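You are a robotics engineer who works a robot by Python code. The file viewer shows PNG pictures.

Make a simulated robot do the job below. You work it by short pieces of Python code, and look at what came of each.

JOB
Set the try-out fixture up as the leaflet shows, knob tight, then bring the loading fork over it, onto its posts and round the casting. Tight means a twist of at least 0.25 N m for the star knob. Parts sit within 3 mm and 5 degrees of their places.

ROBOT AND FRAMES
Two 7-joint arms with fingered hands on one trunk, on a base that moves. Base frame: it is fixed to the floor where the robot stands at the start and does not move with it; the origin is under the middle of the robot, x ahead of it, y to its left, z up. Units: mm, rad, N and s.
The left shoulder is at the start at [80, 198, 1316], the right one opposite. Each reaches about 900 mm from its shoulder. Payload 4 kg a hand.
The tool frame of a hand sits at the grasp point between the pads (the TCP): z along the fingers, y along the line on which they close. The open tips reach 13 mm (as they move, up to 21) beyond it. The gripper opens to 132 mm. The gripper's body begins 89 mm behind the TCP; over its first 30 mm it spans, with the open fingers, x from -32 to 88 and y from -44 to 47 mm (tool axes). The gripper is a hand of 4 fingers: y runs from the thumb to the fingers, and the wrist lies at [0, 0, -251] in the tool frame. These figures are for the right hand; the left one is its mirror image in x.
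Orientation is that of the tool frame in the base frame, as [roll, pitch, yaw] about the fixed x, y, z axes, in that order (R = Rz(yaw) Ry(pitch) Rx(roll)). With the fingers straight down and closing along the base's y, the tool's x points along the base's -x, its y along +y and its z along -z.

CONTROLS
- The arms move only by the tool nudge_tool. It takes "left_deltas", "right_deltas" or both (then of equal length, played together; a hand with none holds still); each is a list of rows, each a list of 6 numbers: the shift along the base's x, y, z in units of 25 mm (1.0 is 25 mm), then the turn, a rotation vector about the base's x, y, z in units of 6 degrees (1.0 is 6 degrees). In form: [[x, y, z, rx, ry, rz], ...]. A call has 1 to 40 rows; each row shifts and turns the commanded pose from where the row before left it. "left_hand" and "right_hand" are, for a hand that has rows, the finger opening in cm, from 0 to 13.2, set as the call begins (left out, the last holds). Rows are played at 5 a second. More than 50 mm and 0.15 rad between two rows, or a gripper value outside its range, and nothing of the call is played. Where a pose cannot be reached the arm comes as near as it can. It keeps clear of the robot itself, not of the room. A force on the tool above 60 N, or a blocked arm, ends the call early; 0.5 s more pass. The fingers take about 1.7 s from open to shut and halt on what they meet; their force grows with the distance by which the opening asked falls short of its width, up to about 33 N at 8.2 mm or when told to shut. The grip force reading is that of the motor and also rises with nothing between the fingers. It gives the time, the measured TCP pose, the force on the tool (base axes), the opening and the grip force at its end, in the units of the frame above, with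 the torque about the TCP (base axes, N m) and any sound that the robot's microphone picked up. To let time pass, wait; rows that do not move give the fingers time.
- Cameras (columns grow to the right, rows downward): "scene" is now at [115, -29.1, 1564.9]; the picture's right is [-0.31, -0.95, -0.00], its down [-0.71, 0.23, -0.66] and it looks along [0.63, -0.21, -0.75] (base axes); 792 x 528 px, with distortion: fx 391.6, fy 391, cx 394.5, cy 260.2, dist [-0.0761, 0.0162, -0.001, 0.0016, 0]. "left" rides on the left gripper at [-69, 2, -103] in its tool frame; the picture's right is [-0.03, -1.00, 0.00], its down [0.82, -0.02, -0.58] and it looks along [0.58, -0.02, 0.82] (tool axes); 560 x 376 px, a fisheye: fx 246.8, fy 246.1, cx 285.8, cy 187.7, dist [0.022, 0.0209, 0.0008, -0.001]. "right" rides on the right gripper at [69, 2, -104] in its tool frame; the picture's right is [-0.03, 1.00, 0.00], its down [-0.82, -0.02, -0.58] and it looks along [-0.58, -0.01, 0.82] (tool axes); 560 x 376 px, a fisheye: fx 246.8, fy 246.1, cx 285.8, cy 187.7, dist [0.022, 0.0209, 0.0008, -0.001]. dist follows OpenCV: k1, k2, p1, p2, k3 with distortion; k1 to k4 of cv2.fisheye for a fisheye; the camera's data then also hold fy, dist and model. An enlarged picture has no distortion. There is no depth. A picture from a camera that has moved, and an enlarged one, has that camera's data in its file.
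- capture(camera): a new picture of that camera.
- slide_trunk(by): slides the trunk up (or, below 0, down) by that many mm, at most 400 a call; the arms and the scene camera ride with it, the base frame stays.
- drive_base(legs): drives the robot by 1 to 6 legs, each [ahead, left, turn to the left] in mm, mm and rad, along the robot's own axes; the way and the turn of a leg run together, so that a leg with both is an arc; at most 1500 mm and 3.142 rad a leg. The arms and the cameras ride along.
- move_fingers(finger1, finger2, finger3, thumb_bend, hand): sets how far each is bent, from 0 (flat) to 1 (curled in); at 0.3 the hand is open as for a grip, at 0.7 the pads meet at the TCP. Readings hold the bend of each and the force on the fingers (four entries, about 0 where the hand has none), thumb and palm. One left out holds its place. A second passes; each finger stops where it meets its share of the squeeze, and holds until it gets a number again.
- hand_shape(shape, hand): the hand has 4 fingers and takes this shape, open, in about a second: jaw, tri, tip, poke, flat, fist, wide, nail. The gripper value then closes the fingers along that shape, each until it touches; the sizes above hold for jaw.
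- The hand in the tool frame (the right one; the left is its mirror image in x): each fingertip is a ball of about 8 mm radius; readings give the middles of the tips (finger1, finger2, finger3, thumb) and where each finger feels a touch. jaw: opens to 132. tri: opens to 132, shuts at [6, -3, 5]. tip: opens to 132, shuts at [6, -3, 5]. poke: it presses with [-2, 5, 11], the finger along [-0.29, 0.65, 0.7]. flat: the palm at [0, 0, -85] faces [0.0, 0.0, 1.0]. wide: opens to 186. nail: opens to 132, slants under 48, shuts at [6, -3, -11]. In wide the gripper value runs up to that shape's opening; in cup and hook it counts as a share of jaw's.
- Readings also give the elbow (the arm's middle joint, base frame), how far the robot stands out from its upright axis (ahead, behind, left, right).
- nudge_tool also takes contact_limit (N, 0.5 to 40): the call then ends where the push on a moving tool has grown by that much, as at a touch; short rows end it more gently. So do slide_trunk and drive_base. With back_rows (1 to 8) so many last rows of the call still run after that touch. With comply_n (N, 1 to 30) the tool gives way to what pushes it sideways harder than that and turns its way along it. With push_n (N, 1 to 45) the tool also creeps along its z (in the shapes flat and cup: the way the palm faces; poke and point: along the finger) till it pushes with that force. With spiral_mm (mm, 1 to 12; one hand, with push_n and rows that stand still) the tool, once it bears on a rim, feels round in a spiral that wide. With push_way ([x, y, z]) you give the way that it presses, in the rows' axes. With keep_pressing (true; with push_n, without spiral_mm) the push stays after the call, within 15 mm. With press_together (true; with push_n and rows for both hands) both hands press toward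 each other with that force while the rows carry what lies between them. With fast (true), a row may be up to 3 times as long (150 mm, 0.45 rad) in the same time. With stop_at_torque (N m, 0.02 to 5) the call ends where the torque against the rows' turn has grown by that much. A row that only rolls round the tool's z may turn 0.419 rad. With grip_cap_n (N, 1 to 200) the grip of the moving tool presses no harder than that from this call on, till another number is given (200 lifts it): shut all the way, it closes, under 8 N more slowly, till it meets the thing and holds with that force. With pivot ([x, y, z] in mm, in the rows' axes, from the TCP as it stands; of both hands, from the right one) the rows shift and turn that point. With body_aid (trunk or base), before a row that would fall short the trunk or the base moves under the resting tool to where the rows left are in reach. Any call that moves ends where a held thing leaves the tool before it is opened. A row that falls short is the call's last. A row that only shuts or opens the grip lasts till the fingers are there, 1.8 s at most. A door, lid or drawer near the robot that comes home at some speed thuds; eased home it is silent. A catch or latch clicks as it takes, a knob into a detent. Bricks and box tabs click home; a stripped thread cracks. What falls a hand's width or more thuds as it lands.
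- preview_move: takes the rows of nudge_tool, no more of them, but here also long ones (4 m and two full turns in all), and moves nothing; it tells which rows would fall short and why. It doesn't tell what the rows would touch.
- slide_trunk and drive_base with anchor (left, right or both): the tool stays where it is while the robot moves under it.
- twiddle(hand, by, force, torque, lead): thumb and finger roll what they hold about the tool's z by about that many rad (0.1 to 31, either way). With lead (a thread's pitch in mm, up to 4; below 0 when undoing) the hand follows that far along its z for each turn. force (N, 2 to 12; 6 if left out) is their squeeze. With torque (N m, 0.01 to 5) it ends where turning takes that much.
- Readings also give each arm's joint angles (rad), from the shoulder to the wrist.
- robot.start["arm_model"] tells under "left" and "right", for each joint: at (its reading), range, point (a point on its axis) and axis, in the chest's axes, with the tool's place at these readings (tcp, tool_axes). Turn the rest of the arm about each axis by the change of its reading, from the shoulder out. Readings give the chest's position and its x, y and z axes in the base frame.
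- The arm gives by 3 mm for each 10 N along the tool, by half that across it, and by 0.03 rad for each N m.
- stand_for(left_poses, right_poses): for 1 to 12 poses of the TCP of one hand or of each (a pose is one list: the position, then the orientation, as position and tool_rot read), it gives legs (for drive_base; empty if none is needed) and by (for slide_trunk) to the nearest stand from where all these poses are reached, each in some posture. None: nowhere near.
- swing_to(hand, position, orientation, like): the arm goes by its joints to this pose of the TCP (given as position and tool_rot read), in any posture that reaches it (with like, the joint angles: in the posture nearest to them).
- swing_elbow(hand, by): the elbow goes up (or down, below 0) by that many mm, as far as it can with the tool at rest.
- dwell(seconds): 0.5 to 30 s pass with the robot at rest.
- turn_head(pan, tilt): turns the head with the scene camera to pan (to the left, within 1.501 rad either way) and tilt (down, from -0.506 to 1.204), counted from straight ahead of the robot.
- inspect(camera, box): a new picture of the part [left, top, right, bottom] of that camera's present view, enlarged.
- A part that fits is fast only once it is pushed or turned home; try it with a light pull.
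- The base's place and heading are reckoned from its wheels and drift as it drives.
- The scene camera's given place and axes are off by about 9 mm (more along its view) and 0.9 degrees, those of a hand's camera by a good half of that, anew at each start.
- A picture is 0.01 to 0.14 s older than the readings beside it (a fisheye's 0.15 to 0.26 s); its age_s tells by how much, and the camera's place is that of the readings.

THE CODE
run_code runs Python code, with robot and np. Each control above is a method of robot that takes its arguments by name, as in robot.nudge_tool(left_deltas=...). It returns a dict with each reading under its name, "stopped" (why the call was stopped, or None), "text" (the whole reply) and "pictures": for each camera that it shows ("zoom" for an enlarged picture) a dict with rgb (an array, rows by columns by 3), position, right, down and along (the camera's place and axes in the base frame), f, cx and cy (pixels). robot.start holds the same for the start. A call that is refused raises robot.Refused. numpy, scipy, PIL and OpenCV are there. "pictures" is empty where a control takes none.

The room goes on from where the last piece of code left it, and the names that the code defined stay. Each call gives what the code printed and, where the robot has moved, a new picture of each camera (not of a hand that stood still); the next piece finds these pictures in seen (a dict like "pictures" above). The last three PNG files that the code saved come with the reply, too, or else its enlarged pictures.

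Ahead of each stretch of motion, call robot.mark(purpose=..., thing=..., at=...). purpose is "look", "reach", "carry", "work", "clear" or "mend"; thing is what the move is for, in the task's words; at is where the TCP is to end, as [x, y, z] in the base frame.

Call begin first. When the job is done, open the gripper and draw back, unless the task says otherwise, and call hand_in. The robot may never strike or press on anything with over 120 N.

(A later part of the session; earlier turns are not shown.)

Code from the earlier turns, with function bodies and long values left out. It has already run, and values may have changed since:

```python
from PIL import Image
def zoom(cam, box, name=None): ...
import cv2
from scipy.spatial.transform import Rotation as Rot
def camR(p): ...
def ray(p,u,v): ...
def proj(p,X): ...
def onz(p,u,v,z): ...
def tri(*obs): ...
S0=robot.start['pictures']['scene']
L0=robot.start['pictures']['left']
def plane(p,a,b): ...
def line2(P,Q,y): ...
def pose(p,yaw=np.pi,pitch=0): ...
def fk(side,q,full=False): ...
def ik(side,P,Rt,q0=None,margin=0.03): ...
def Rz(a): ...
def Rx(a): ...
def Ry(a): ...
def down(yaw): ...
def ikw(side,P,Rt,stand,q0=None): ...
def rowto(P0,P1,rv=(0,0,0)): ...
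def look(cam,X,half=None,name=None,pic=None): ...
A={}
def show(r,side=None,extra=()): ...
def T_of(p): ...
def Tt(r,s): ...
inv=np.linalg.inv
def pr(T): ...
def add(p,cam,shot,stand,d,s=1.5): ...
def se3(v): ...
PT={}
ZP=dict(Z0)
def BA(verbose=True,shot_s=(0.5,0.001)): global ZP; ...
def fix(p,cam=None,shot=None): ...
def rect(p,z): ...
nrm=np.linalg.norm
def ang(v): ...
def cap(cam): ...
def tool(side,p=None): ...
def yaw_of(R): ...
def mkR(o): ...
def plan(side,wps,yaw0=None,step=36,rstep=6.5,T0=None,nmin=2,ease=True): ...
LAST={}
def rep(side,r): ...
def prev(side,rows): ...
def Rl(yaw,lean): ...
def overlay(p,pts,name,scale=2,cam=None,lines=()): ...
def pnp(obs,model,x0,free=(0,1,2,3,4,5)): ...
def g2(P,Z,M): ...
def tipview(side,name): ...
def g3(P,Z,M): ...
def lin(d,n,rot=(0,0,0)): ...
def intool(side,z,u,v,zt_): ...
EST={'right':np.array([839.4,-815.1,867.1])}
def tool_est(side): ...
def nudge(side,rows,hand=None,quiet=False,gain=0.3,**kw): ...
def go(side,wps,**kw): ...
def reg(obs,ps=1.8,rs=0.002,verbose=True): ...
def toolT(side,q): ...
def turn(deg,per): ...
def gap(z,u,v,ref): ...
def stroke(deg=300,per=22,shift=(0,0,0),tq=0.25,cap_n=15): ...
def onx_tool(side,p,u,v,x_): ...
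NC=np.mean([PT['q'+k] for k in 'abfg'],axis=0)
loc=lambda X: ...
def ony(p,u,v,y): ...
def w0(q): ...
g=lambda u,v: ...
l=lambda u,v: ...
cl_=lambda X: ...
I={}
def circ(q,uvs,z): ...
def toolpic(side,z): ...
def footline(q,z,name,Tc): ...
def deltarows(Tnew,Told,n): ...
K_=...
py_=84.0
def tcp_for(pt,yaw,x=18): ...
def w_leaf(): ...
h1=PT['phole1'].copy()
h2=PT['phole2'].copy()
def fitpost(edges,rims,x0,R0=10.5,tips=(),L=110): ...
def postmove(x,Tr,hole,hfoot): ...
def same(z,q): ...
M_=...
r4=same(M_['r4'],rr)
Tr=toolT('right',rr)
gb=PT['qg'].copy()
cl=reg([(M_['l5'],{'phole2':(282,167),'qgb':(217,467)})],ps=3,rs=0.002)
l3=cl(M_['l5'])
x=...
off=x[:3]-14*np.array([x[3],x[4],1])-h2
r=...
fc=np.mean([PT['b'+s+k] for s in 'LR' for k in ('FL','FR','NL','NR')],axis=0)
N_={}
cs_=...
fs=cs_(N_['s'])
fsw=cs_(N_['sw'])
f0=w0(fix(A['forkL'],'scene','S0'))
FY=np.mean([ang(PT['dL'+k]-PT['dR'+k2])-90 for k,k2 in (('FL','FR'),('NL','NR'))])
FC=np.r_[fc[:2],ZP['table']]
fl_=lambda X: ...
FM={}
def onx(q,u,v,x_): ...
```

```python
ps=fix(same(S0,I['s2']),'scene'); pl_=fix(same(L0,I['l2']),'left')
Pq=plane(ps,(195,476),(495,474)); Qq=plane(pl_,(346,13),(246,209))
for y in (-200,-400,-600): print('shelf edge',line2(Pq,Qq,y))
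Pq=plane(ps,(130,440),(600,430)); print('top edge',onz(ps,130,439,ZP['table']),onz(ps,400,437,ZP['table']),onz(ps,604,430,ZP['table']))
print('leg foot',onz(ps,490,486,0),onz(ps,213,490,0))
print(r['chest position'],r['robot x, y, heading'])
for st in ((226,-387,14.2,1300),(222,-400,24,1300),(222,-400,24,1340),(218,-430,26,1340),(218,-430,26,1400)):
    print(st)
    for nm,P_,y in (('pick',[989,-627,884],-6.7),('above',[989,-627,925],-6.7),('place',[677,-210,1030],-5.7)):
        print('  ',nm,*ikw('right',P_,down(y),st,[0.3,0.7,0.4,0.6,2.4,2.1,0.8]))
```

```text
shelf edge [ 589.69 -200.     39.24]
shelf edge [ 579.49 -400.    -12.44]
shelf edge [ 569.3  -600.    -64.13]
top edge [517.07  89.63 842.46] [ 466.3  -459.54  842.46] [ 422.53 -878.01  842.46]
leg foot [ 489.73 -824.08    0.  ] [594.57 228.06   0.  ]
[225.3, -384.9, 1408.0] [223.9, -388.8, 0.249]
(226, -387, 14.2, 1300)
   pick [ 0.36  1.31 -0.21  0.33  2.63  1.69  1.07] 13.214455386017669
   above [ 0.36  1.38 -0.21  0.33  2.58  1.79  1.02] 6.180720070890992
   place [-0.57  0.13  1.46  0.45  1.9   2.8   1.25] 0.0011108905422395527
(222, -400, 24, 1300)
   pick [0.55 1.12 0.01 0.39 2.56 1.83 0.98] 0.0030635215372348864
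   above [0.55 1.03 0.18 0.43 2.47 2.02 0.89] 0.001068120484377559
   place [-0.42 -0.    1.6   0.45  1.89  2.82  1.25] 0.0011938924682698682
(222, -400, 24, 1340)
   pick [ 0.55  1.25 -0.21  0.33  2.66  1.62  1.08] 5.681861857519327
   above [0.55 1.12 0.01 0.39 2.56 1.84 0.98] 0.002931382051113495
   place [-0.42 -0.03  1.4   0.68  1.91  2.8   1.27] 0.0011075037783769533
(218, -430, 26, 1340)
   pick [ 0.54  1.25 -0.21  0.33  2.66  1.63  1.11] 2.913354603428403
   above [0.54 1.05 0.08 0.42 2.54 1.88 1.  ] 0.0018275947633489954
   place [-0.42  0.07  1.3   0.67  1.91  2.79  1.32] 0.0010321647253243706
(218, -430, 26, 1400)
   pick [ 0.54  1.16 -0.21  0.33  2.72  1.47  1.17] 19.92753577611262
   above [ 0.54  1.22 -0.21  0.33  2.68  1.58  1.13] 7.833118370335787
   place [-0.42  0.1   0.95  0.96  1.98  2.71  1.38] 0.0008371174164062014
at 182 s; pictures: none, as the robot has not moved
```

```python
st=(235,-432,36,1400)
for nm,P_,y in (('pick',[989,-627,884],-6.7),('place',[677,-210,1030],-5.7),('now',[690,-260,1005],75)): print(nm,*ikw('right',P_,down(y),st,[0.3,0.7,0.4,0.6,2.4,2.1,0.8]))
P=EST['right']
rows=go('right',[(P+[0,0,30],py_),([700,-275,1008],76)],step=30)
if prev('right',rows):
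    robot.mark(purpose='clear',thing='second post',at=[700,-275,1008])
    r=nudge('right',[[0]*6],hand=3.6,quiet=True)
    r=nudge('right',rows)
    th=np.radians(36-14.25); dW=Rz(-14.25)@[235-225,-432+387,0]
    Mx=np.array([[np.sin(th),-(1-np.cos(th))],[1-np.cos(th),np.sin(th)]])/th; al=np.linalg.solve(Mx,dW[:2]); print(al,th)
    robot.mark(purpose='reach',thing='loading fork',at=[989,-627,884])
    r=robot.drive_base(legs=[[float(al[0]),float(al[1]),float(th)]],anchor='right'); LAST['right']=r; rep('right',r); print(r['robot x, y, heading'],r['chest position'],r['left_position'])
    EST['right']=0.5*(tool('right')[:3,3]+r['right_position'])
    N_['l']=look('left',[677,-230,920],name='b.png',half=50)
    N_['s2']=look('scene',[660,-230,900],name='c.png',half=90)
```

```text
pick [0.77 0.89 0.05 0.45 2.64 1.67 1.04] 0.001792660321594394
place [-0.28 -0.15  1.16  1.03  1.92  2.78  1.36] 0.0010135416420725017
now [-0.17 -0.36  1.34  0.97  2.14  2.53  0.05] 0.0011505546730614887
5 rows: every row is in reach
t 185.6 stopped: None | tool [ 700.54 -275.73 1005.96] yaw 76.07 zdir [-0.12  0.6 ] | read [700.2, -276.4, 1006.9]
   F [0.6, 0.2, 0.1] M [-0.03, 0.0, -0.01] w 36.8 g 0.0 ff [0.0, 0.0, 0.0, 0.0, 0.0, 0.0] q [-0.428, -0.099, 1.159, 0.857, 2.196, 2.463, -0.037]
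   > right joints allow a turn about the tool's z of: [3.316, -3.142]
   est [ 700.11 -275.32 1007.53]
[-10.11 -45.26] 0.37960911230876665
t 189.1 stopped: None | tool [ 698.27 -273.63 1005.93] yaw 76.44 zdir [-0.42  0.48] | read [698.9, -274.5, 1007.6]
   F [0.2, -0.6, 0.3] M [0.01, -0.03, -0.02] w 36.8 g 0.0 ff [0.0, 0.1, 0.0, 0.0, 0.1, 0.0] q [-0.126, -0.375, 1.293, 1.037, 2.124, 2.557, -0.033]
[232.0, -433.5, 0.629] [235.9, -431.6, 1407.4] [396.6, 56.3, 1049.0]
at 189 s; pictures: scene, right, left, b.png, c.png
```

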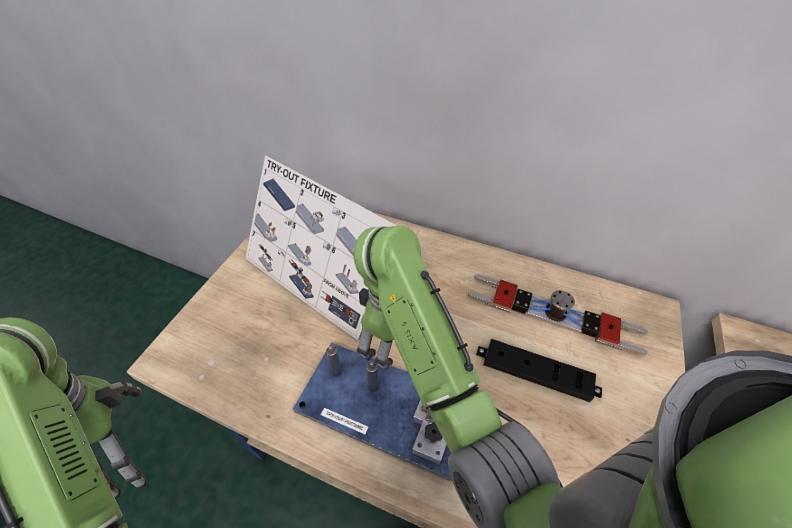

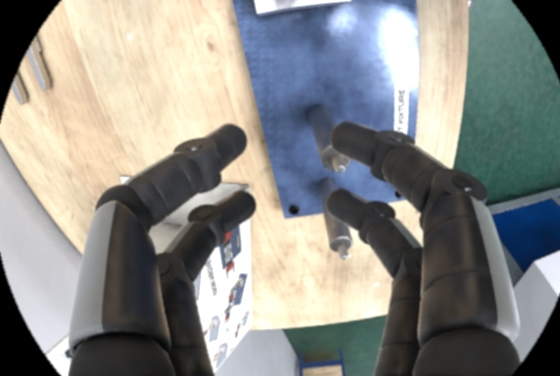

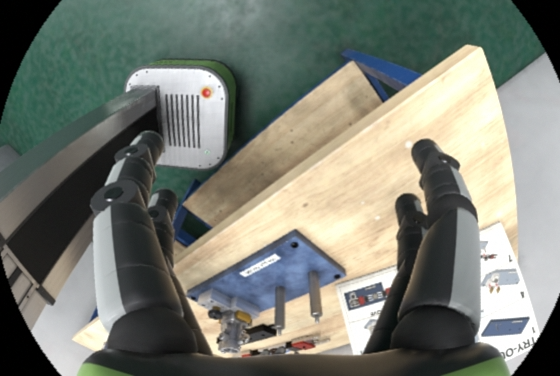

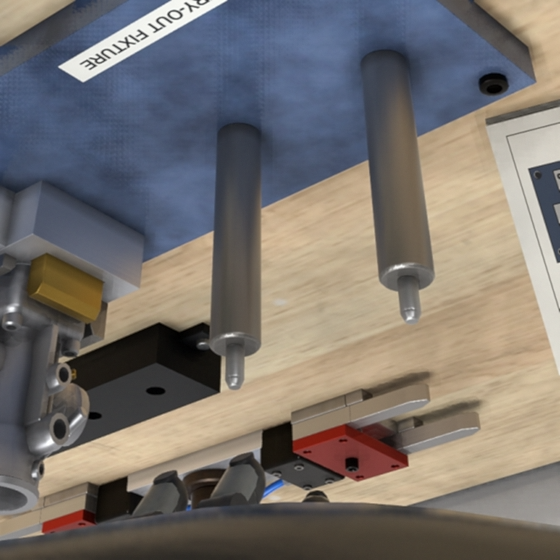

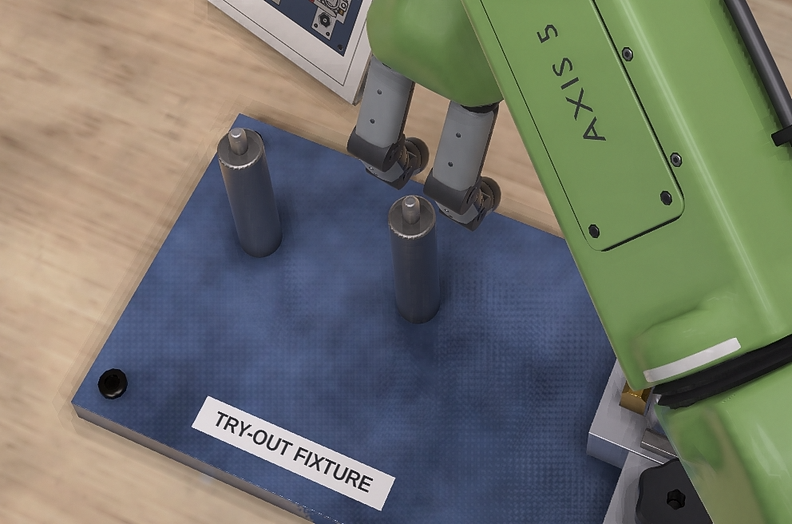

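```python
cs_=reg([(N_['s2'],{'pNL':(72,403),'pFL':(238,113),'plTL':(208,397),'plBL':(192,426),'plTR':(396,479),'plBR':(381,510),'qf':(588,433)})],ps=5,rs=0.004)
cl=reg([(N_['l'],{'pFL':(535,81),'plTR':(82,83),'plBR':(58,67),'qg':(141,285),'dLFL':(408,465)}if False else {'pFL':(535,81),'plTR':(82,83),'plBR':(58,67),'qg':(141,285)})],ps=5,rs=0.004)
for k,a,b,h in (('tip1',(237,132),(411,320),h1),('tip2',(411,200),(234,386),h2)):
    PT[k],e=tri((cs_(N_['s2']),*a),(cl(N_['l']),*b)); print(k,PT[k]-h,e)
Sx=cap('scene'); q_=cs_(Sx); drift=q_['position']-fix(Sx)['position']; print('drift at head',drift)
rows=go('right',[([800,-400,1005],45),([940,-580,975],3),([FC[0],FC[1],940],FY)],rstep=8)
T=np.eye(4); T[:3,3]=[FC[0],FC[1],940]; T[:3,:3]=down(FY)
if prev('right',rows+lin([0,0,-56],4)):
    r=nudge('right',rows,hand=7.5)
    N_['r']=zoom('right',[110,40,470,230],'a.png'); N_['r']['cam']='right'
    N_['r1']=zoom('right',[220,70,360,210],'b.png'); N_['r1']['cam']='right'
```

```text
reg scene shift(world) [ 1.39 -1.28  1.18] rot [-0.04  0.27  0.29] rms px 0.9
reg left shift(world) [ 0.52  1.51 -0.83] rot [-0.14  0.03  0.53] rms px 1.0
tip1 [  0.17  -0.53 110.82] [0.2, 0.2]
tip2 [ -0.1   -0.27 111.06] [0.4, 0.4]
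drift at head [ 1.37 -1.3   1.19]
19 rows: every row is in reach
t 192.6 stopped: None | tool [ 987.85 -629.17  937.96] yaw -6.73 zdir [-0.46 -0.06] | read [988.8, -630.5, 939.5]
   F [0.5, 0.2, 0.3] M [0.0, -0.01, 0.03] w 74.9 g 0.1 ff [0.0, 0.0, 0.0, 0.0, 0.0, 0.1] q [0.778, 0.74, 0.258, 0.592, 2.505, 1.948, 0.902]
   > right joints allow a turn about the tool's z of: [2.094, -4.014]
   est [ 988.66 -627.71  939.62]
at 193 s; pictures: scene, right, a.png, b.png
```

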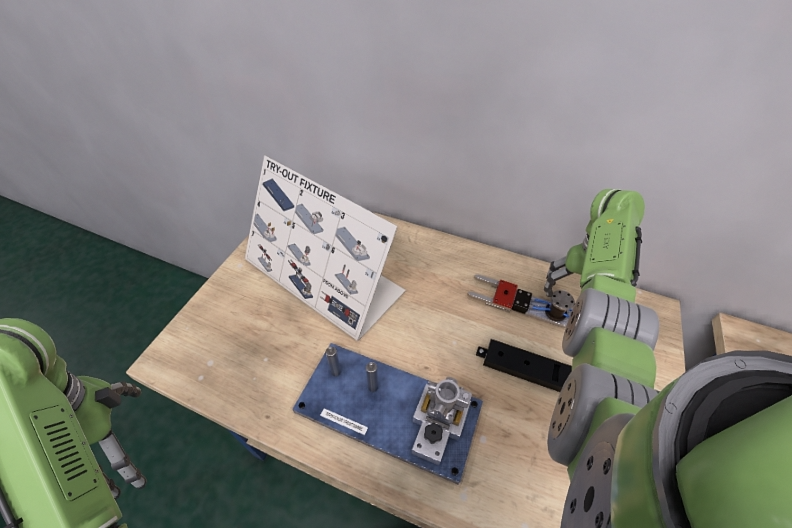

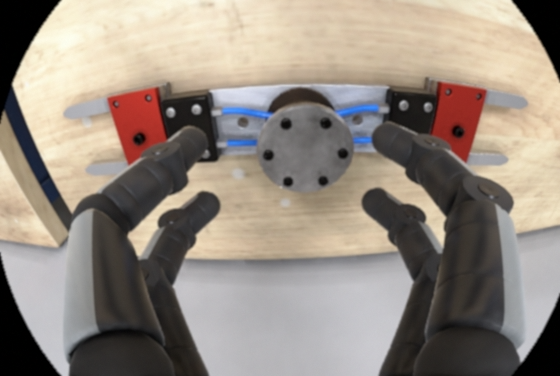

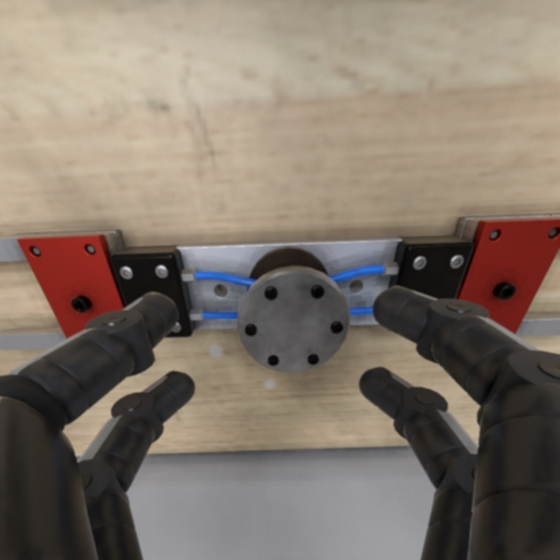

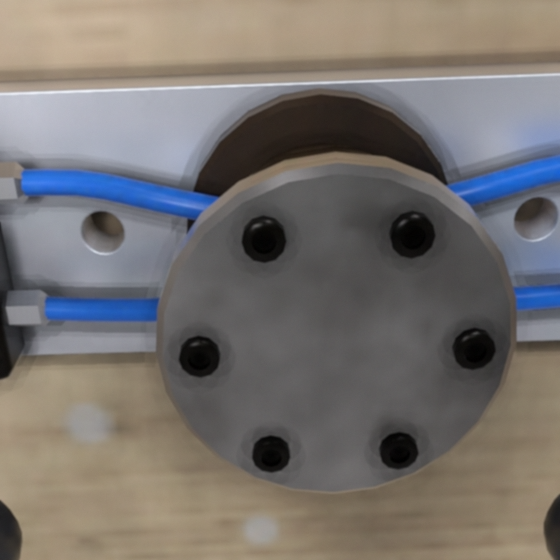

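```python
FM2={k:np.array(v) for k,v in FM.items() if k[0] in 'bd'}
for k,a in (('oL',90),('oFL',30),('oFR',-30),('oR',-90),('oNR',-150),('oNL',150)): FM2[k]=np.array([21.15*np.cos(np.radians(a)),21.15*np.sin(np.radians(a)),71.6])
ob=[(fix(N_['r']),{'bRNR':(126,272),'bRNL':(161,271),'bLNR':(419,263),'bLNL':(457,262),'dRNR':(35,250),'dRNL':(90,248),'dLNR':(494,235),'dLNL':(554,232)}),
    (fix(N_['r1']),{'oNR':(264,242),'oNL':(413,238),'oR':(200,359),'oL':(475,351),'oFR':(271,456),'oFL':(399,453)})]
x,Tf=pnp(ob,FM2,[FC[0],FC[1],FC[2],FY,0,0]); x,Tf=pnp(ob,FM2,[FC[0],FC[1],FC[2],FY,0,0],free=(0,1,2,3))
Tr=toolT('right',fix(N_['r'])); print('fork - tool',Tf[:3,3]-Tr[:3,3])
for uv in ((103,232),(536,218)): print('hole',(inv(Tf)@np.r_[onz(ob[1][0],*uv,x[2]+10),1])[:3])
print('hole radius',circ(ob[1][0],[(81,233),(125,231),(103,210),(103,254)],x[2]+10)[2])
cc=circ(ob[1][0],[(157,330),(517,325),(335,492),(336,163)],x[2]+67.5); print('flange',cc[:2]-x[:2],cc[2])
print('bar edges',(inv(Tf)@np.r_[onz(ob[1][0],100,90,x[2]+10),1])[:3],(inv(Tf)@np.r_[onz(ob[1][0],100,353,x[2]+10),1])[:3])
```

```text
fit [ 990.16 -620.75  840.21   -6.59   -0.04    0.5 ] rms px 0.40 max 0.9
fit [ 990.64 -620.71  840.44   -6.58    0.      0.  ] rms px 0.58 max 1.2
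fork - tool [  2.79   8.46 -97.52]
hole [  0.97 -45.48  10.  ]
hole [ 0.78 45.72 10.  ]
hole radius 4.746454432285971
flange [0.56 0.11] 28.222726234066155
bar edges [-27.13 -42.29  10.  ] [ 29.34 -49.98  10.  ]
at 193 s; pictures: none, as the robot has not moved
```

```python
d=Tf[:3,3]-Tr[:3,3]+Rz(FY)@[0.4,0,0]
rows=lin([d[0]*0.6,d[1]*0.6,-4],1)+lin([d[0]*0.4,d[1]*0.4,-8],1)+lin([0,0,d[2]+43+12],3)
if prev('right',rows):
    r=nudge('right',rows,hand=6.4)
    N_['r2']=zoom('right',[100,60,480,250],'a.png'); N_['r2']['cam']='right'
    N_['r3']=zoom('right',[190,120,390,320],'b.png'); N_['r3']['cam']='right'
```

```text
5 rows: every row is in reach
t 194.8 stopped: None | tool [ 989.55 -618.    885.53] yaw -6.74 zdir [-0.3  0.1] | read [992.0, -618.6, 884.6]
   F [-1.1, 0.0, 0.1] M [-0.03, -0.01, 0.02] w 64.0 g 0.0 ff [0.1, 0.1, 0.1, 0.1, 0.1, 0.0] q [0.759, 0.897, 0.023, 0.466, 2.641, 1.665, 1.054]
   > right joints allow a turn about the tool's z of: [1.92, -4.014]
   est [ 991.52 -619.    885.09]
at 195 s; pictures: scene, right, a.png, b.png
```

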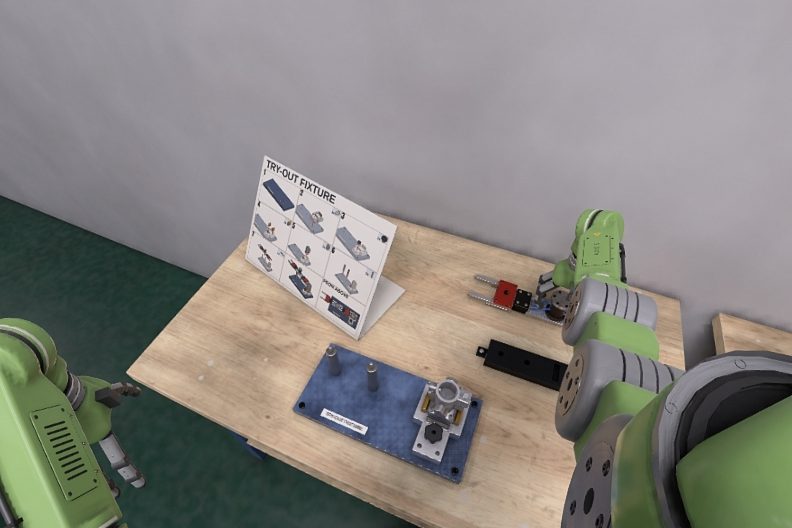

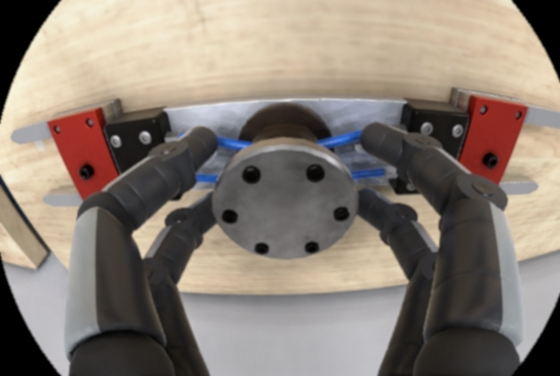

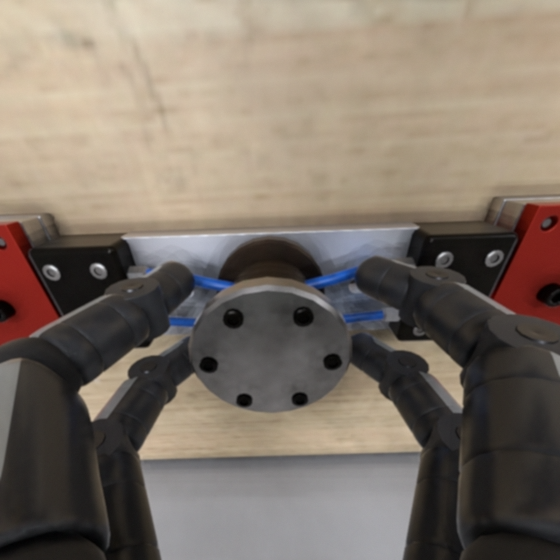

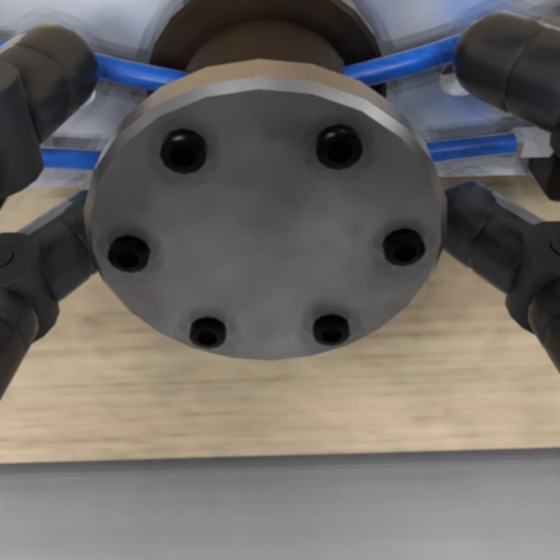

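```python
ob=[(fix(N_['r2']),{'bRNR':(51,272),'bRNL':(98,270),'bLNR':(444,260),'bLNL':(494,258),'dLNR':(549,223)}),
    (fix(N_['r3']),{'oNR':(184,155),'oNL':(339,151),'oR':(128,257),'oL':(405,250),'oFR':(207,335),'oFL':(331,332)})]
x,Tf=pnp(ob,FM2,[FC[0],FC[1],FC[2],FY,0,0],free=(0,1,2,3))
Tr=toolT('right',fix(N_['r2'])); d=Tf[:3,3]-Tr[:3,3]+Rz(FY)@[0.4,0,0]; print('fork - tool',d)
if nrm(d[:2])<4:
    r=nudge('right',lin([d[0],d[1],min(0,d[2]+43.5)],1)+[[0]*6]*8,hand=0,grip_cap_n=200); print(r['right_fingertips'])
    N_['r4']=zoom('right',[100,60,480,250],'a.png'); N_['r4']['cam']='right'
```

```text
fit [ 988.33 -620.45  842.84   -6.47    0.      0.  ] rms px 0.94 max 2.0
fork - tool [ -0.83  -2.5  -42.69]
t 197.8 stopped: None | tool [ 989.85 -621.35  882.64] yaw -6.63 zdir [0.41 1.  ] | read [990.9, -621.4, 883.2]
   F [2.1, -0.4, -3.0] M [0.5, -0.44, -0.07] w 22.1 g 33.0 ff [42.6, 34.2, 33.1, 0.1, 37.3, 0.0] q [0.77, 0.85, 0.058, 0.506, 2.648, 1.686, 1.031]
   > left_mean force: [-0.14, 0.11, -0.09]
   > right_mean force: [0.32, -0.48, -0.27]
   > right_touch: [[16.4, 12.0, 4.8], [-13.8, 9.6, 8.0], [-14.3, -9.4, 8.1], [15.7, -24.0, -19.6]]
   > right joints allow a turn about the tool's z of: [1.92, -4.014]
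   est [ 990.6  -621.46  884.44]
[[18.5, 14.5, 4.1], [-17.8, 11.7, 3.4], [-17.2, -12.3, 4.5], [20.2, -16.4, 3.6]]
at 198 s; pictures: scene, right, a.png
```

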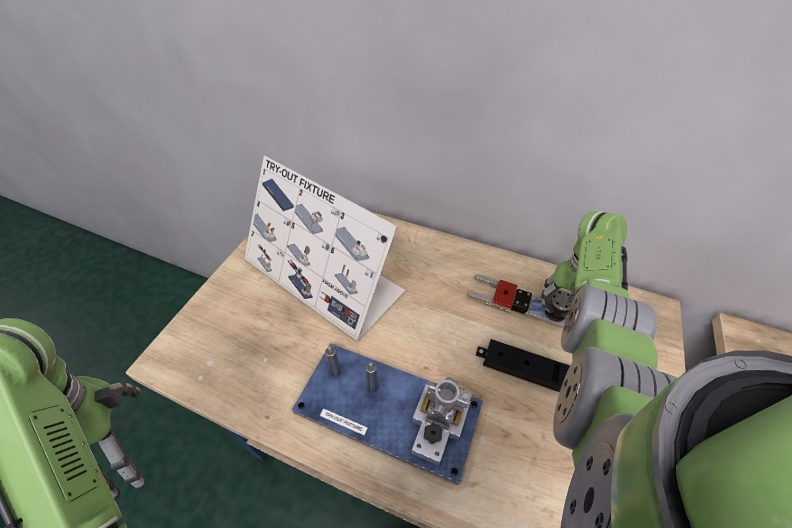

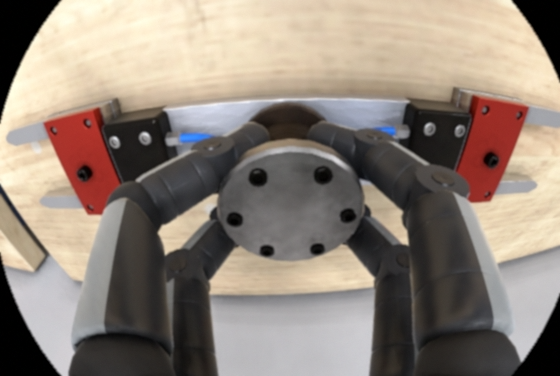

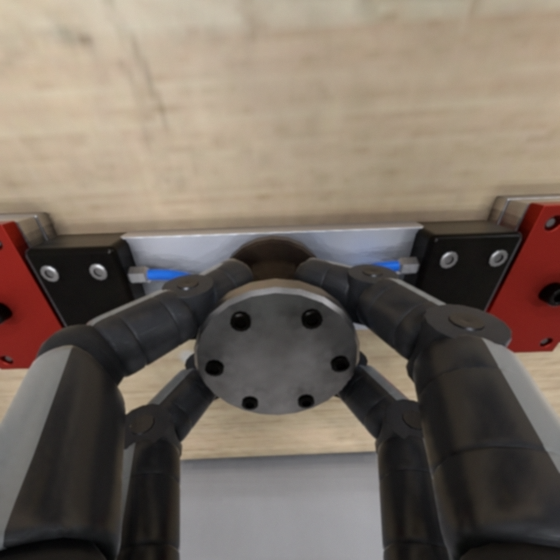

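```python
robot.mark(purpose='carry',thing='loading fork',at=[677,-210,1000])
r=nudge('right',lin([0,0,5],1)+lin([-4,1,40],3)); print(r['right_fingertips'])
N_['r5']=zoom('right',[100,60,480,250],'a.png'); N_['r5']['cam']='right'
N_['r6']=zoom('right',[190,120,390,320],'b.png'); N_['r6']['cam']='right'
```

```text
t 199.1 stopped: None | tool [ 983.79 -618.81  930.6 ] yaw -6.73 zdir [-0.39  0.26] | read [984.3, -618.8, 932.0]
   F [-0.3, 0.2, -18.7] M [0.05, -0.06, -0.02] w 21.4 g 33.2 ff [42.5, 33.6, 33.6, 0.1, 36.7, 0.1] q [0.761, 0.689, 0.276, 0.642, 2.499, 1.969, 0.909]
   > right_touch: [[16.4, 11.8, 5.5], [-14.1, 7.5, 4.7], [-14.7, -10.0, 7.9], [17.1, -12.3, 3.1]]
   > right joints allow a turn about the tool's z of: [2.094, -4.014]
   est [ 985.83 -619.96  929.99]
[[18.5, 14.5, 4.1], [-18.1, 9.8, 3.0], [-17.6, -11.7, 4.0], [20.3, -16.2, 2.0]]
at 199 s; pictures: scene, right, a.png, b.png
```

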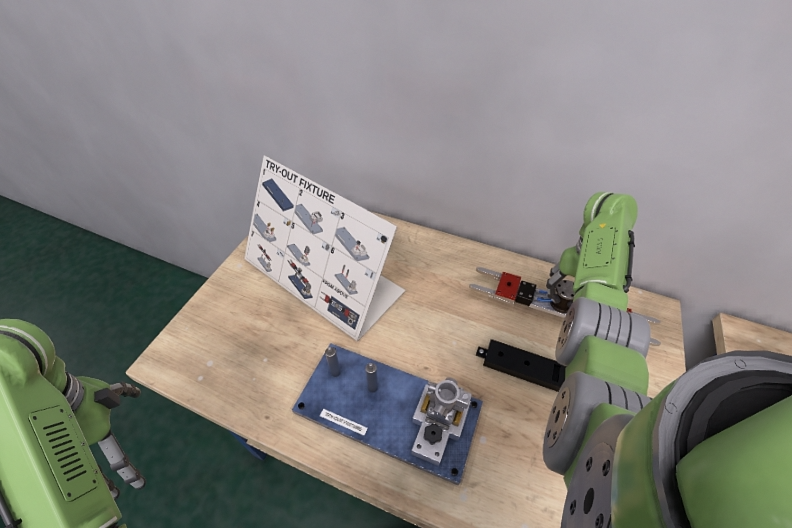

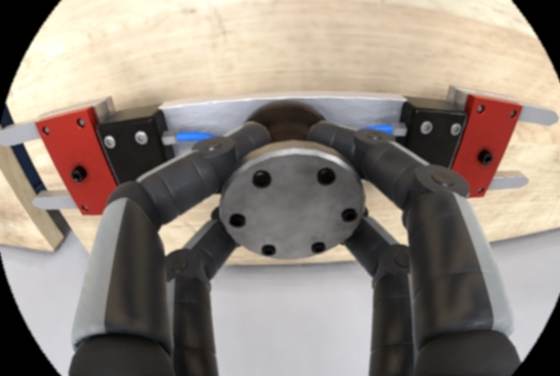

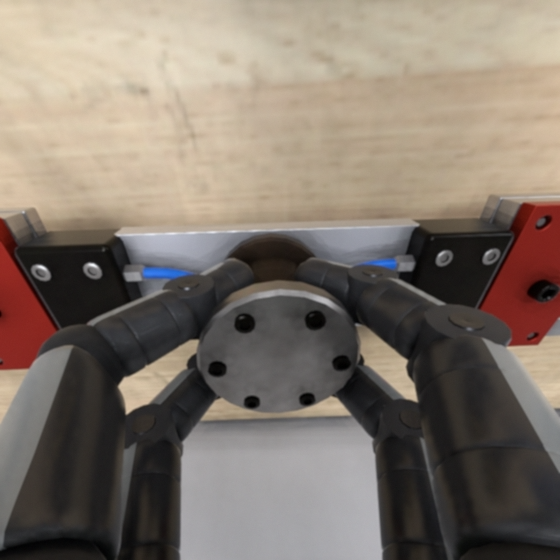

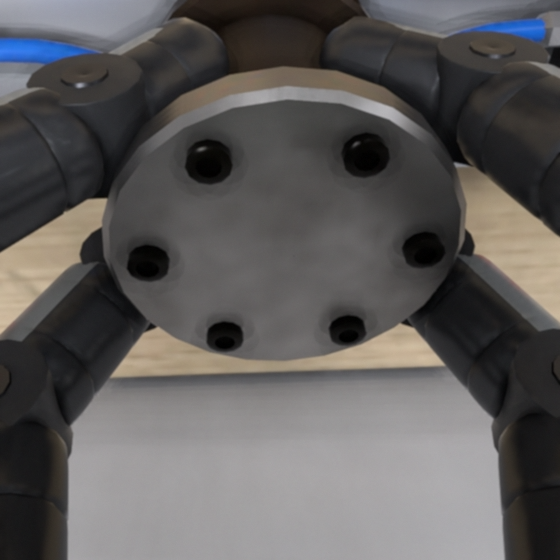

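```python
for k in FM2:
    if k[0]=='b': FM2[k]=np.array([np.sign(FM2[k][0])*17.9,np.sign(FM2[k][1])*(96.15 if abs(FM2[k][1])>85 else 74.85),27.8])
    if k[0]=='d': FM2[k]=np.array([np.sign(FM2[k][0])*30.9,np.sign(FM2[k][1])*(146.45 if abs(FM2[k][1])>130 else 113.9),24.9])
ob=[(fix(N_['r5']),{'bRNR':(41,272),'bRNL':(92,270),'bLNR':(444,258),'bLNL':(491,257),'dLNR':(544,221),'dLFR':(533,337)}),
    (fix(N_['r6']),{'oNR':(209,165),'oNL':(367,159),'oR':(147,267),'oL':(425,253),'oFR':(224,339),'oFL':(348,333)})]
x,Tf=pnp(ob,FM2,[985,-620,886,FY,0,0]); Tr=toolT('right',fix(N_['r5'])); Gf=inv(Tr)@Tf; print('fork in tool',Gf[:3,3])
mid=0.5*(h1+h2); PYp=ang(h1-h2)-90; print(mid,PYp)
DR=np.array([1.5,-3.0,0])   # true minus reckoned place near the plate, to be refined
def tool_for_fork(c,yaw):
    Td=np.eye(4); Td[:3,:3]=Rz(yaw); Td[:3,3]=c; return Td@inv(Gf)
def ori(R):
    zt_=R[:,2]; ax=np.cross([0,0,-1],zt_); tv=ax/max(nrm(ax),1e-9)*np.degrees(np.arcsin(min(1,nrm(ax))))
    return (yaw_of(Rot.from_rotvec(tv,degrees=True).as_matrix().T@R),tv[0],tv[1])
wps=[]
for c in ([945,-608,945],[860,-570,995],[745,-470,1003],[682,-300,1003],[mid[0]-1.5,mid[1]+3,994]):
    T=tool_for_fork(c,PYp-0.4); wps.append((T[:3,3],ori(T[:3,:3])))
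print(wps[-1])
rows=go('right',wps,step=26); ok=prev('right',rows+lin([0,0,-38],2))
```

```text
fit [ 980.99 -619.48  889.86   -6.1    -1.05    1.35] rms px 10.34 max 44.8
fork in tool [ 2.4  -1.15 40.76]
[ 677.51 -209.61  861.6 ] -5.761626326234435
(array([ 677.84, -206.68, 1034.8 ]), (np.float64(-6.786497886658211), np.float64(1.3051325180823337), np.float64(-0.969301905320449)))
27 rows: right hand would fall short: row 17, 18 (row 17: the arm would meet the robot's body; short by 11.0 mm and 0.0 rad; another posture of the arm reaches the last pose; with body_aid the robot looks for a place from which the rows are in reach)
at 199 s; pictures: scene
```

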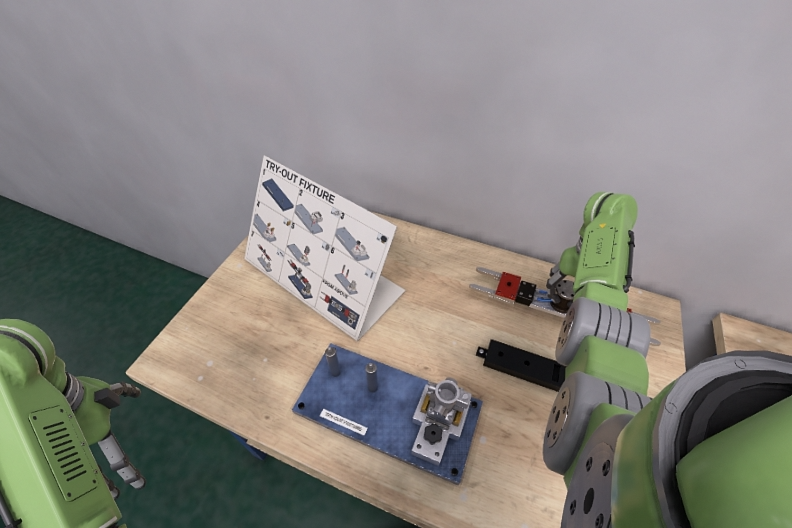

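```python
ob[0][1]['dLFL']=ob[0][1].pop('dLFR')
x,Tf=pnp(ob,FM2,[985,-620,886,FY,0,0]); Gf=inv(Tr)@Tf; print('fork in tool',Gf[:3,3])
wps=[]
for c in ([945,-608,945],[860,-570,992],[772,-450,1000],[730,-320,1000],[mid[0]-1.5,mid[1]+3,992]):
    T=tool_for_fork(c,PYp-0.4); wps.append((T[:3,3],ori(T[:3,:3])))
print(wps[-1])
rows=go('right',wps,step=26); ok=prev('right',rows+lin([0,0,-36],2))
if ok and abs(x[4])<5 and abs(x[5])<5:
    r=nudge('right',rows)
    O_={}
    O_['r']=zoom('right',[100,20,480,250],'a.png'); O_['r']['cam']='right'
    O_['l']=look('left',[677,-230,950],name='b.png',half=50)
    O_['s']=look('scene',[665,-260,950],name='c.png',half=115)
```

```text
fit [ 979.58 -621.16  888.8    -7.56   -2.36    3.31] rms px 0.61 max 1.7
fork in tool [ 3.6  -2.99 41.81]
(array([ 677.78, -205.94, 1034.03]), (np.float64(-5.3229309180198925), np.float64(2.690000763813232), np.float64(-2.8596319532776575)))
27 rows: every row is in reach
t 204.6 stopped: None | tool [ 677.59 -203.48 1037.69] yaw -5.71 zdir [3.1  2.21] | read [676.4, -203.3, 1038.9]
   F [0.5, -0.2, -17.9] M [0.08, -0.05, 0.02] w 21.1 g 32.9 ff [42.1, 32.2, 34.9, 0.0, 38.9, 0.1] q [-0.298, -0.056, 0.81, 1.372, 1.824, 2.859, 1.293]
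   > right_touch: [[16.6, 12.2, 4.3], [-13.9, 7.1, 4.5], [-13.4, -9.2, 7.8], [18.4, -11.2, 2.5]]
   > right joints allow a turn about the tool's z of: [1.571, -4.712]
   est [ 677.55 -205.18 1038.3 ]
at 205 s; pictures: scene, right, a.png, b.png, c.png
```

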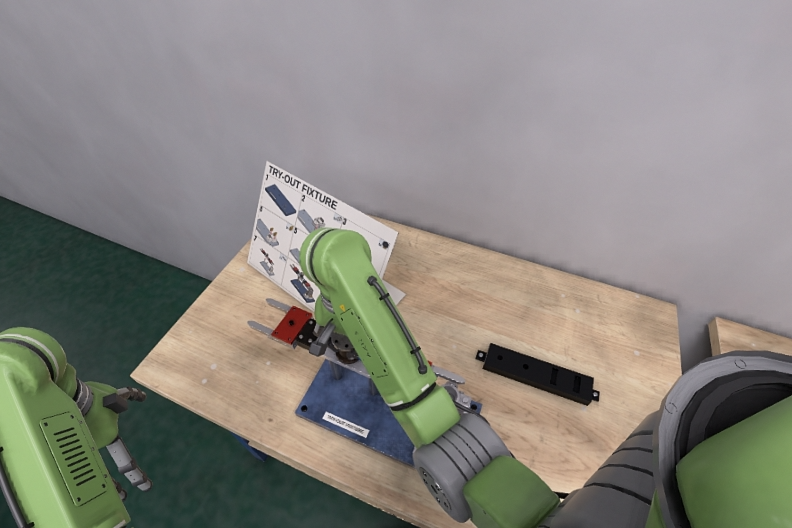

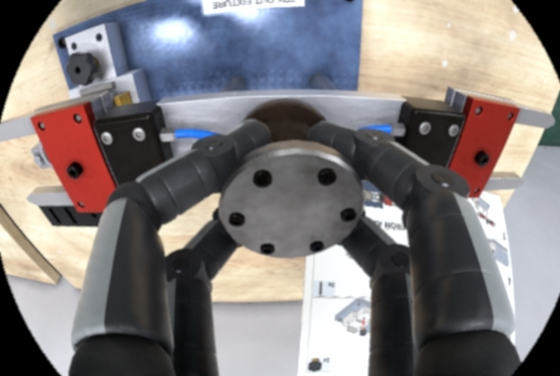

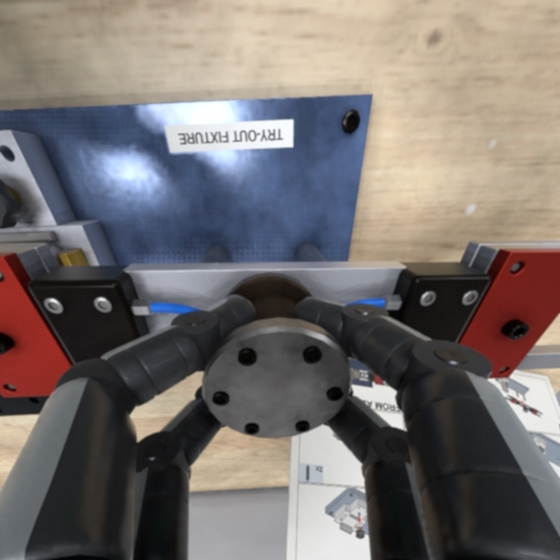

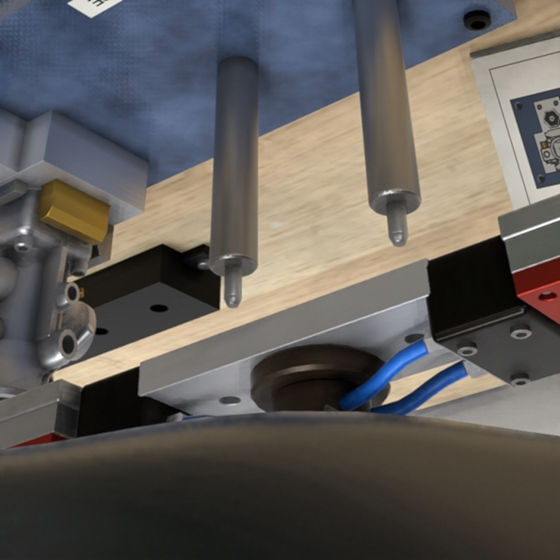

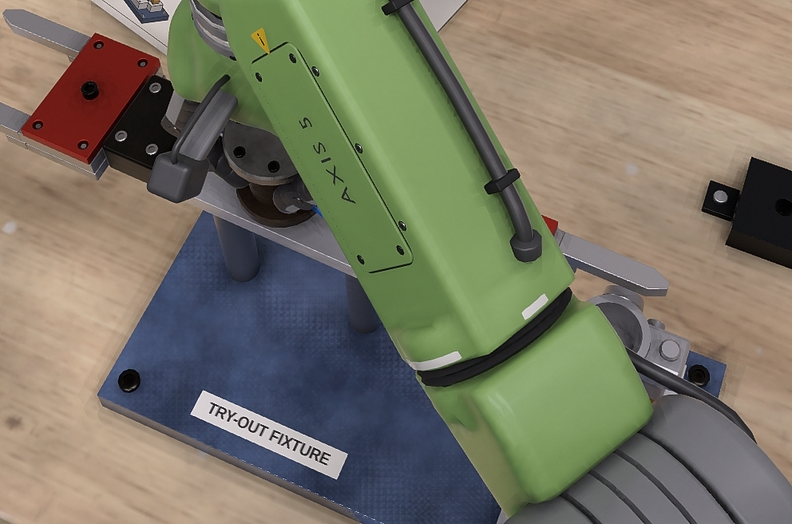

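```python
cr=reg([(O_['r'],{'pNL':(373,94),'plTL':(293,147),'plBL':(294,119),'plTR':(169,153),'plBR':(165,126),'qhR':(8,153)})],ps=5,rs=0.005); fr=cr(O_['r'])
cl=reg([(O_['l'],{'tip1':(399,243),'tip2':(233,304),'plTR':(92,17),'plBR':(68,3),'qf':(44,162),'qg':(144,209)})],ps=5,rs=0.005); fl=cl(O_['l'])
cs_=reg([(O_['s'],{'pNL':(98,394),'plTL':(202,391),'plBL':(190,415),'plTR':(348,454),'plBR':(337,480),'pFR':(727,362),'rsL':(720,197)})],ps=5,rs=0.005); fs=cs_(O_['s'])
FM2['hL']=np.array([0,45,12.]); FM2['hR']=np.array([0,-45,12.])
oR_={'bRNR':(53,305),'bRNL':(103,304),'bLNR':(428,298),'bLNL':(470,297),'dLNR':(517,267),'oNR':(247,357),'oNL':(313,356),'oR':(221,399),'oL':(335,395),'oFR':(251,430),'oFL':(302,428)}
oL_={'hL':(414,338),'hR':(230,400),'bLNR':(467,349),'bLNL':(521,333),'bLFR':(519,380),'dLNR':(547,296)}
oS_={'dLFL':(99,44),'dLFR':(143,67),'dLNL':(38,124),'dLNR':(83,146),'bLFL':(155,87),'bLNL':(121,135),'bLNR':(152,149),'oNL':(240,153),'oNR':(273,167)}
x0=[mid[0],mid[1],995,PYp,0,0]
def rep_f(x,Tf):
    for k,t in (('hL','tip1'),('hR','tip2')): print('   ',k,(Tf@np.r_[FM2[k][:2],0,1])[:3]-PT[t])
    print('    casting gap centre',(Tf@[0,-196.5,12,1])[:3]-np.r_[NC[:2],978])
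for ob in ([(fr,oR_)],[(fl,oL_),(fs,oS_)],[(fr,oR_),(fl,oL_),(fs,oS_)]):
    x,Tf=pnp(ob,FM2,x0); rep_f(x,Tf)
Tr=toolT('right',fr); print(Tr[:3,3])
```

```text
reg right shift(world) [ 1.11 -1.87 -1.07] rot [-0.05 -0.32  0.19] rms px 0.7
reg left shift(world) [-0.37  1.22  1.1 ] rot [0.01 0.15 0.21] rms px 0.9
reg scene shift(world) [ 0.41 -2.04 -0.26] rot [0.05 0.25 0.35] rms px 0.9
fit [ 675.78 -207.93  994.27   -8.21   -1.18    0.63] rms px 0.42 max 0.9
    hL [ 0.01  2.05 20.86]
    hR [-3.54  2.11 22.61]
    casting gap centre [-9.99  3.31 32.59]
fit [ 676.52 -208.19  994.73   -8.42   -1.31    0.16] rms px 1.09 max 3.8
    hL [ 0.91  1.76 21.27]
    hR [-2.97  1.87 23.11]
    casting gap centre [-10.08   3.18  33.24]
fit [ 676.26 -207.99  994.64   -8.38   -1.21    0.11] rms px 1.00 max 3.6
    hL [ 0.62  1.97 21.27]
    hR [-3.21  2.07 22.94]
    casting gap centre [-10.25   3.33  32.8 ]
[ 678.71 -205.98 1036.65]
at 205 s; pictures: none, as the robot has not moved
```

```python
tm=0.5*(PT['tip1']+PT['tip2']); ty=ang(PT['tip1']-PT['tip2'])-90; print(tm,ty)
tm[:2]=0.5*(tm[:2]+mid[:2]); ty=0.5*(ty+PYp)
Td=np.eye(4); Td[:3,:3]=Rz(ty); Td[:3,3]=tm+[0,0,3.5]
Tn_=Td@inv(Tf)@Tr; print(Tn_[:3,3]-Tr[:3,3]); EST['right']=Tr[:3,3].copy()
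r=nudge('right',deltarows(Tn_,Tr,4))
O_['r2']=zoom('right',[100,20,480,250],'a.png'); O_['r2']['cam']='right'
O_['l2']=look('left',[677,-230,950],name='b.png',half=50)
O_['s2']=look('scene',[665,-260,950],name='c.png',half=115)
```

```text
[ 677.55 -210.01  972.54] -5.9528357545321455
[  1.14  -2.6  -18.57]
t 206.0 stopped: None | tool [ 677.88 -206.65 1017.74] yaw -2.89 zdir [2.73 3.54] | read [678.4, -205.7, 1018.3]
   F [0.3, -0.4, -18.0] M [0.02, -0.05, 0.01] w 21.1 g 33.2 ff [42.0, 32.6, 35.0, 0.1, 39.4, 0.0] q [-0.281, -0.047, 0.705, 1.443, 1.976, 2.719, 1.365]
   > right_touch: [[16.2, 11.5, 4.1], [-14.6, 7.1, 4.0], [-14.4, -9.1, 7.8], [17.9, -12.4, 1.5]]
   > right joints allow a turn about the tool's z of: [1.745, -4.712]
   est [ 679.34 -207.86 1018.06]
at 206 s; pictures: scene, right, a.png, b.png, c.png
```

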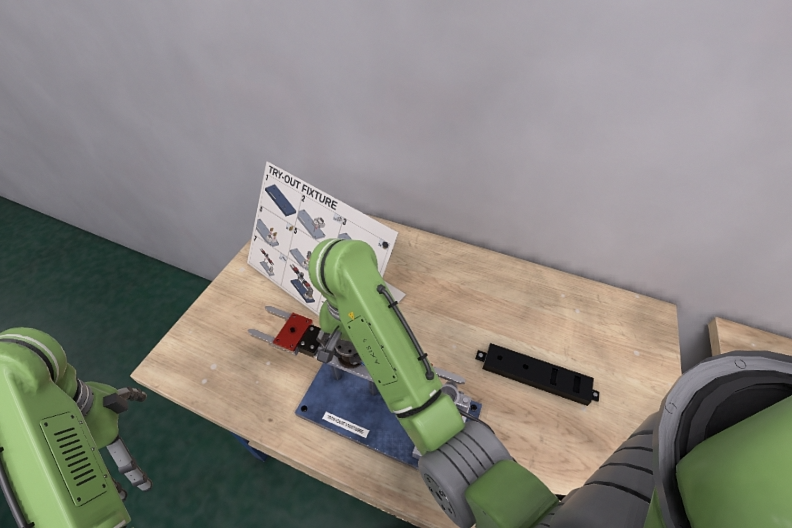

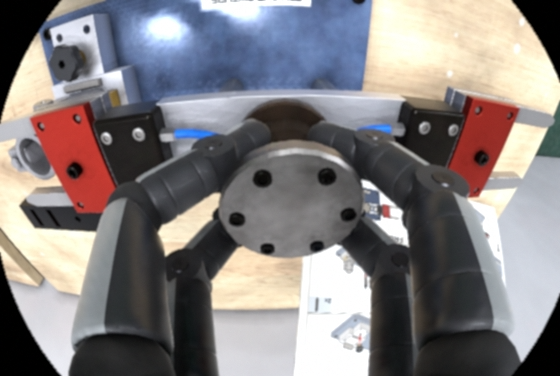

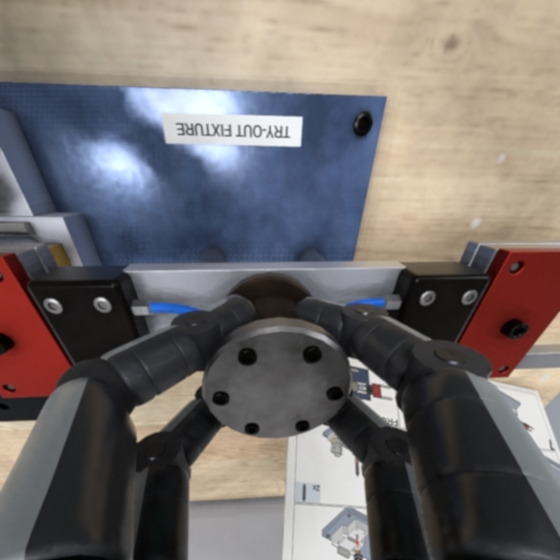

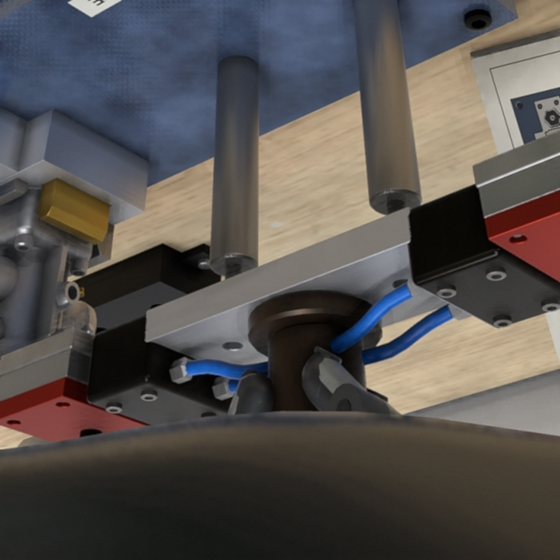

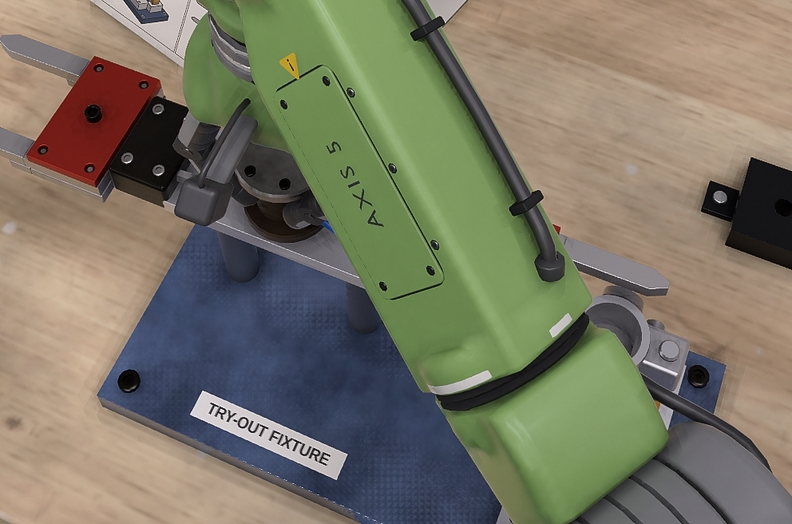

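```python
cr=reg([(O_['r2'],{'pNL':(387,96),'plTL':(301,147),'plBL':(303,117),'plTR':(166,143),'plBR':(161,113)})],ps=4,rs=0.005); fr=cr(O_['r2'])
fl2=same(O_['l2'],fl); fs2=same(O_['s2'],fs)
oL_={'hR':(233,346),'bLNR':(447,292),'bLNL':(496,275),'bLFR':(503,323),'bLFL':(550,306),'dLNR':(518,239),'bRNL':(149,397),'bRNR':(114,409),'dRNL':(63,405),'dRNR':(13,422)}
oS_={'dLFL':(99,67),'dLFR':(143,85),'dLNL':(43,149),'dLNR':(90,168),'bLFL':(158,109),'bLNL':(127,157),'bLNR':(158,170),'oNL':(251,171),'oNR':(284,183)}
x0=[mid[0],mid[1],976,PYp,0,0]
for ob in ([(fr,oR_)],[(fl2,oL_),(fs2,oS_)],[(fr,oR_),(fl2,oL_),(fs2,oS_)]):
    x,Tf=pnp(ob,FM2,x0); rep_f(x,Tf)
Tr=toolT('right',fr); print(Tr[:3,3])
print('casting yaw line',ang(mid-NC)-90)
```

```text
reg right shift(world) [ 1.86 -1.8  -0.72] rot [-0.06 -0.18  0.13] rms px 0.5
fit [ 676.79 -210.    974.66   -5.24    0.04    0.82] rms px 0.42 max 0.9
    hL [-1.29  0.26  2.21]
    hR [-0.22 -0.25  2.04]
    casting gap centre [ 1.13 -0.26  8.8 ]
fit [ 677.35 -210.02  975.75   -5.49   -0.28    0.41] rms px 0.71 max 2.0
    hL [-0.54  0.23  3.08]
    hR [ 0.15 -0.24  3.35]
    casting gap centre [ 0.77 -0.12 10.85]
fit [ 677.26 -210.08  975.61   -5.44   -0.23    0.19] rms px 0.99 max 2.5
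    hL [-0.67  0.16  3.  ]
    hR [ 0.09 -0.31  3.15]
    casting gap centre [ 0.78 -0.22 10.44]
[ 679.8  -208.83 1017.07]
casting yaw line -5.724102108157567
at 206 s; pictures: none, as the robot has not moved
```

```python
EST['right']=Tr[:3,3].copy()
r=nudge('right',lin([0.3,0,-1],1,(0.2,-0.2,-0.35))+lin([0,0,-6],3)+lin([0,0,-16],6),contact_limit=12)
O_['l3']=look('left',[677,-230,950],name='b.png',half=50)
O_['s3']=look('scene',[665,-260,950],name='c.png',half=115)
```

```text
t 208.9 stopped: stopped in row 10 (right hand): the force on the tool changed by as much as was asked; the commanded pose now lies on the row's line, as far along as the tool got | tool [ 678.  -206.4  999.7] yaw -3.37 zdir [3.11 3.73] | read [677.6, -206.2, 1000.6]
   F [-0.9, 1.4, -16.4] M [-0.05, -0.07, 0.01] w 21.1 g 33.2 ff [42.8, 32.5, 36.0, 0.0, 39.4, 0.0] q [-0.283, -0.021, 0.6, 1.492, 2.051, 2.627, 1.452]
   > right_touch: [[16.2, 12.5, 4.2], [-14.0, 5.3, 3.8], [-13.1, -8.5, 8.7], [18.2, -11.9, 2.1]]
   > right joints allow a turn about the tool's z of: [1.745, -4.887]
   > heard: snap, snap
   > stopped in row 10 (right hand): the force on the tool changed by as much as was asked; the commanded pose now lies on the row's line, as far along as the tool got
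   est [ 679.41 -208.07 1000.15]
at 209 s; pictures: scene, right, b.png, c.png
```

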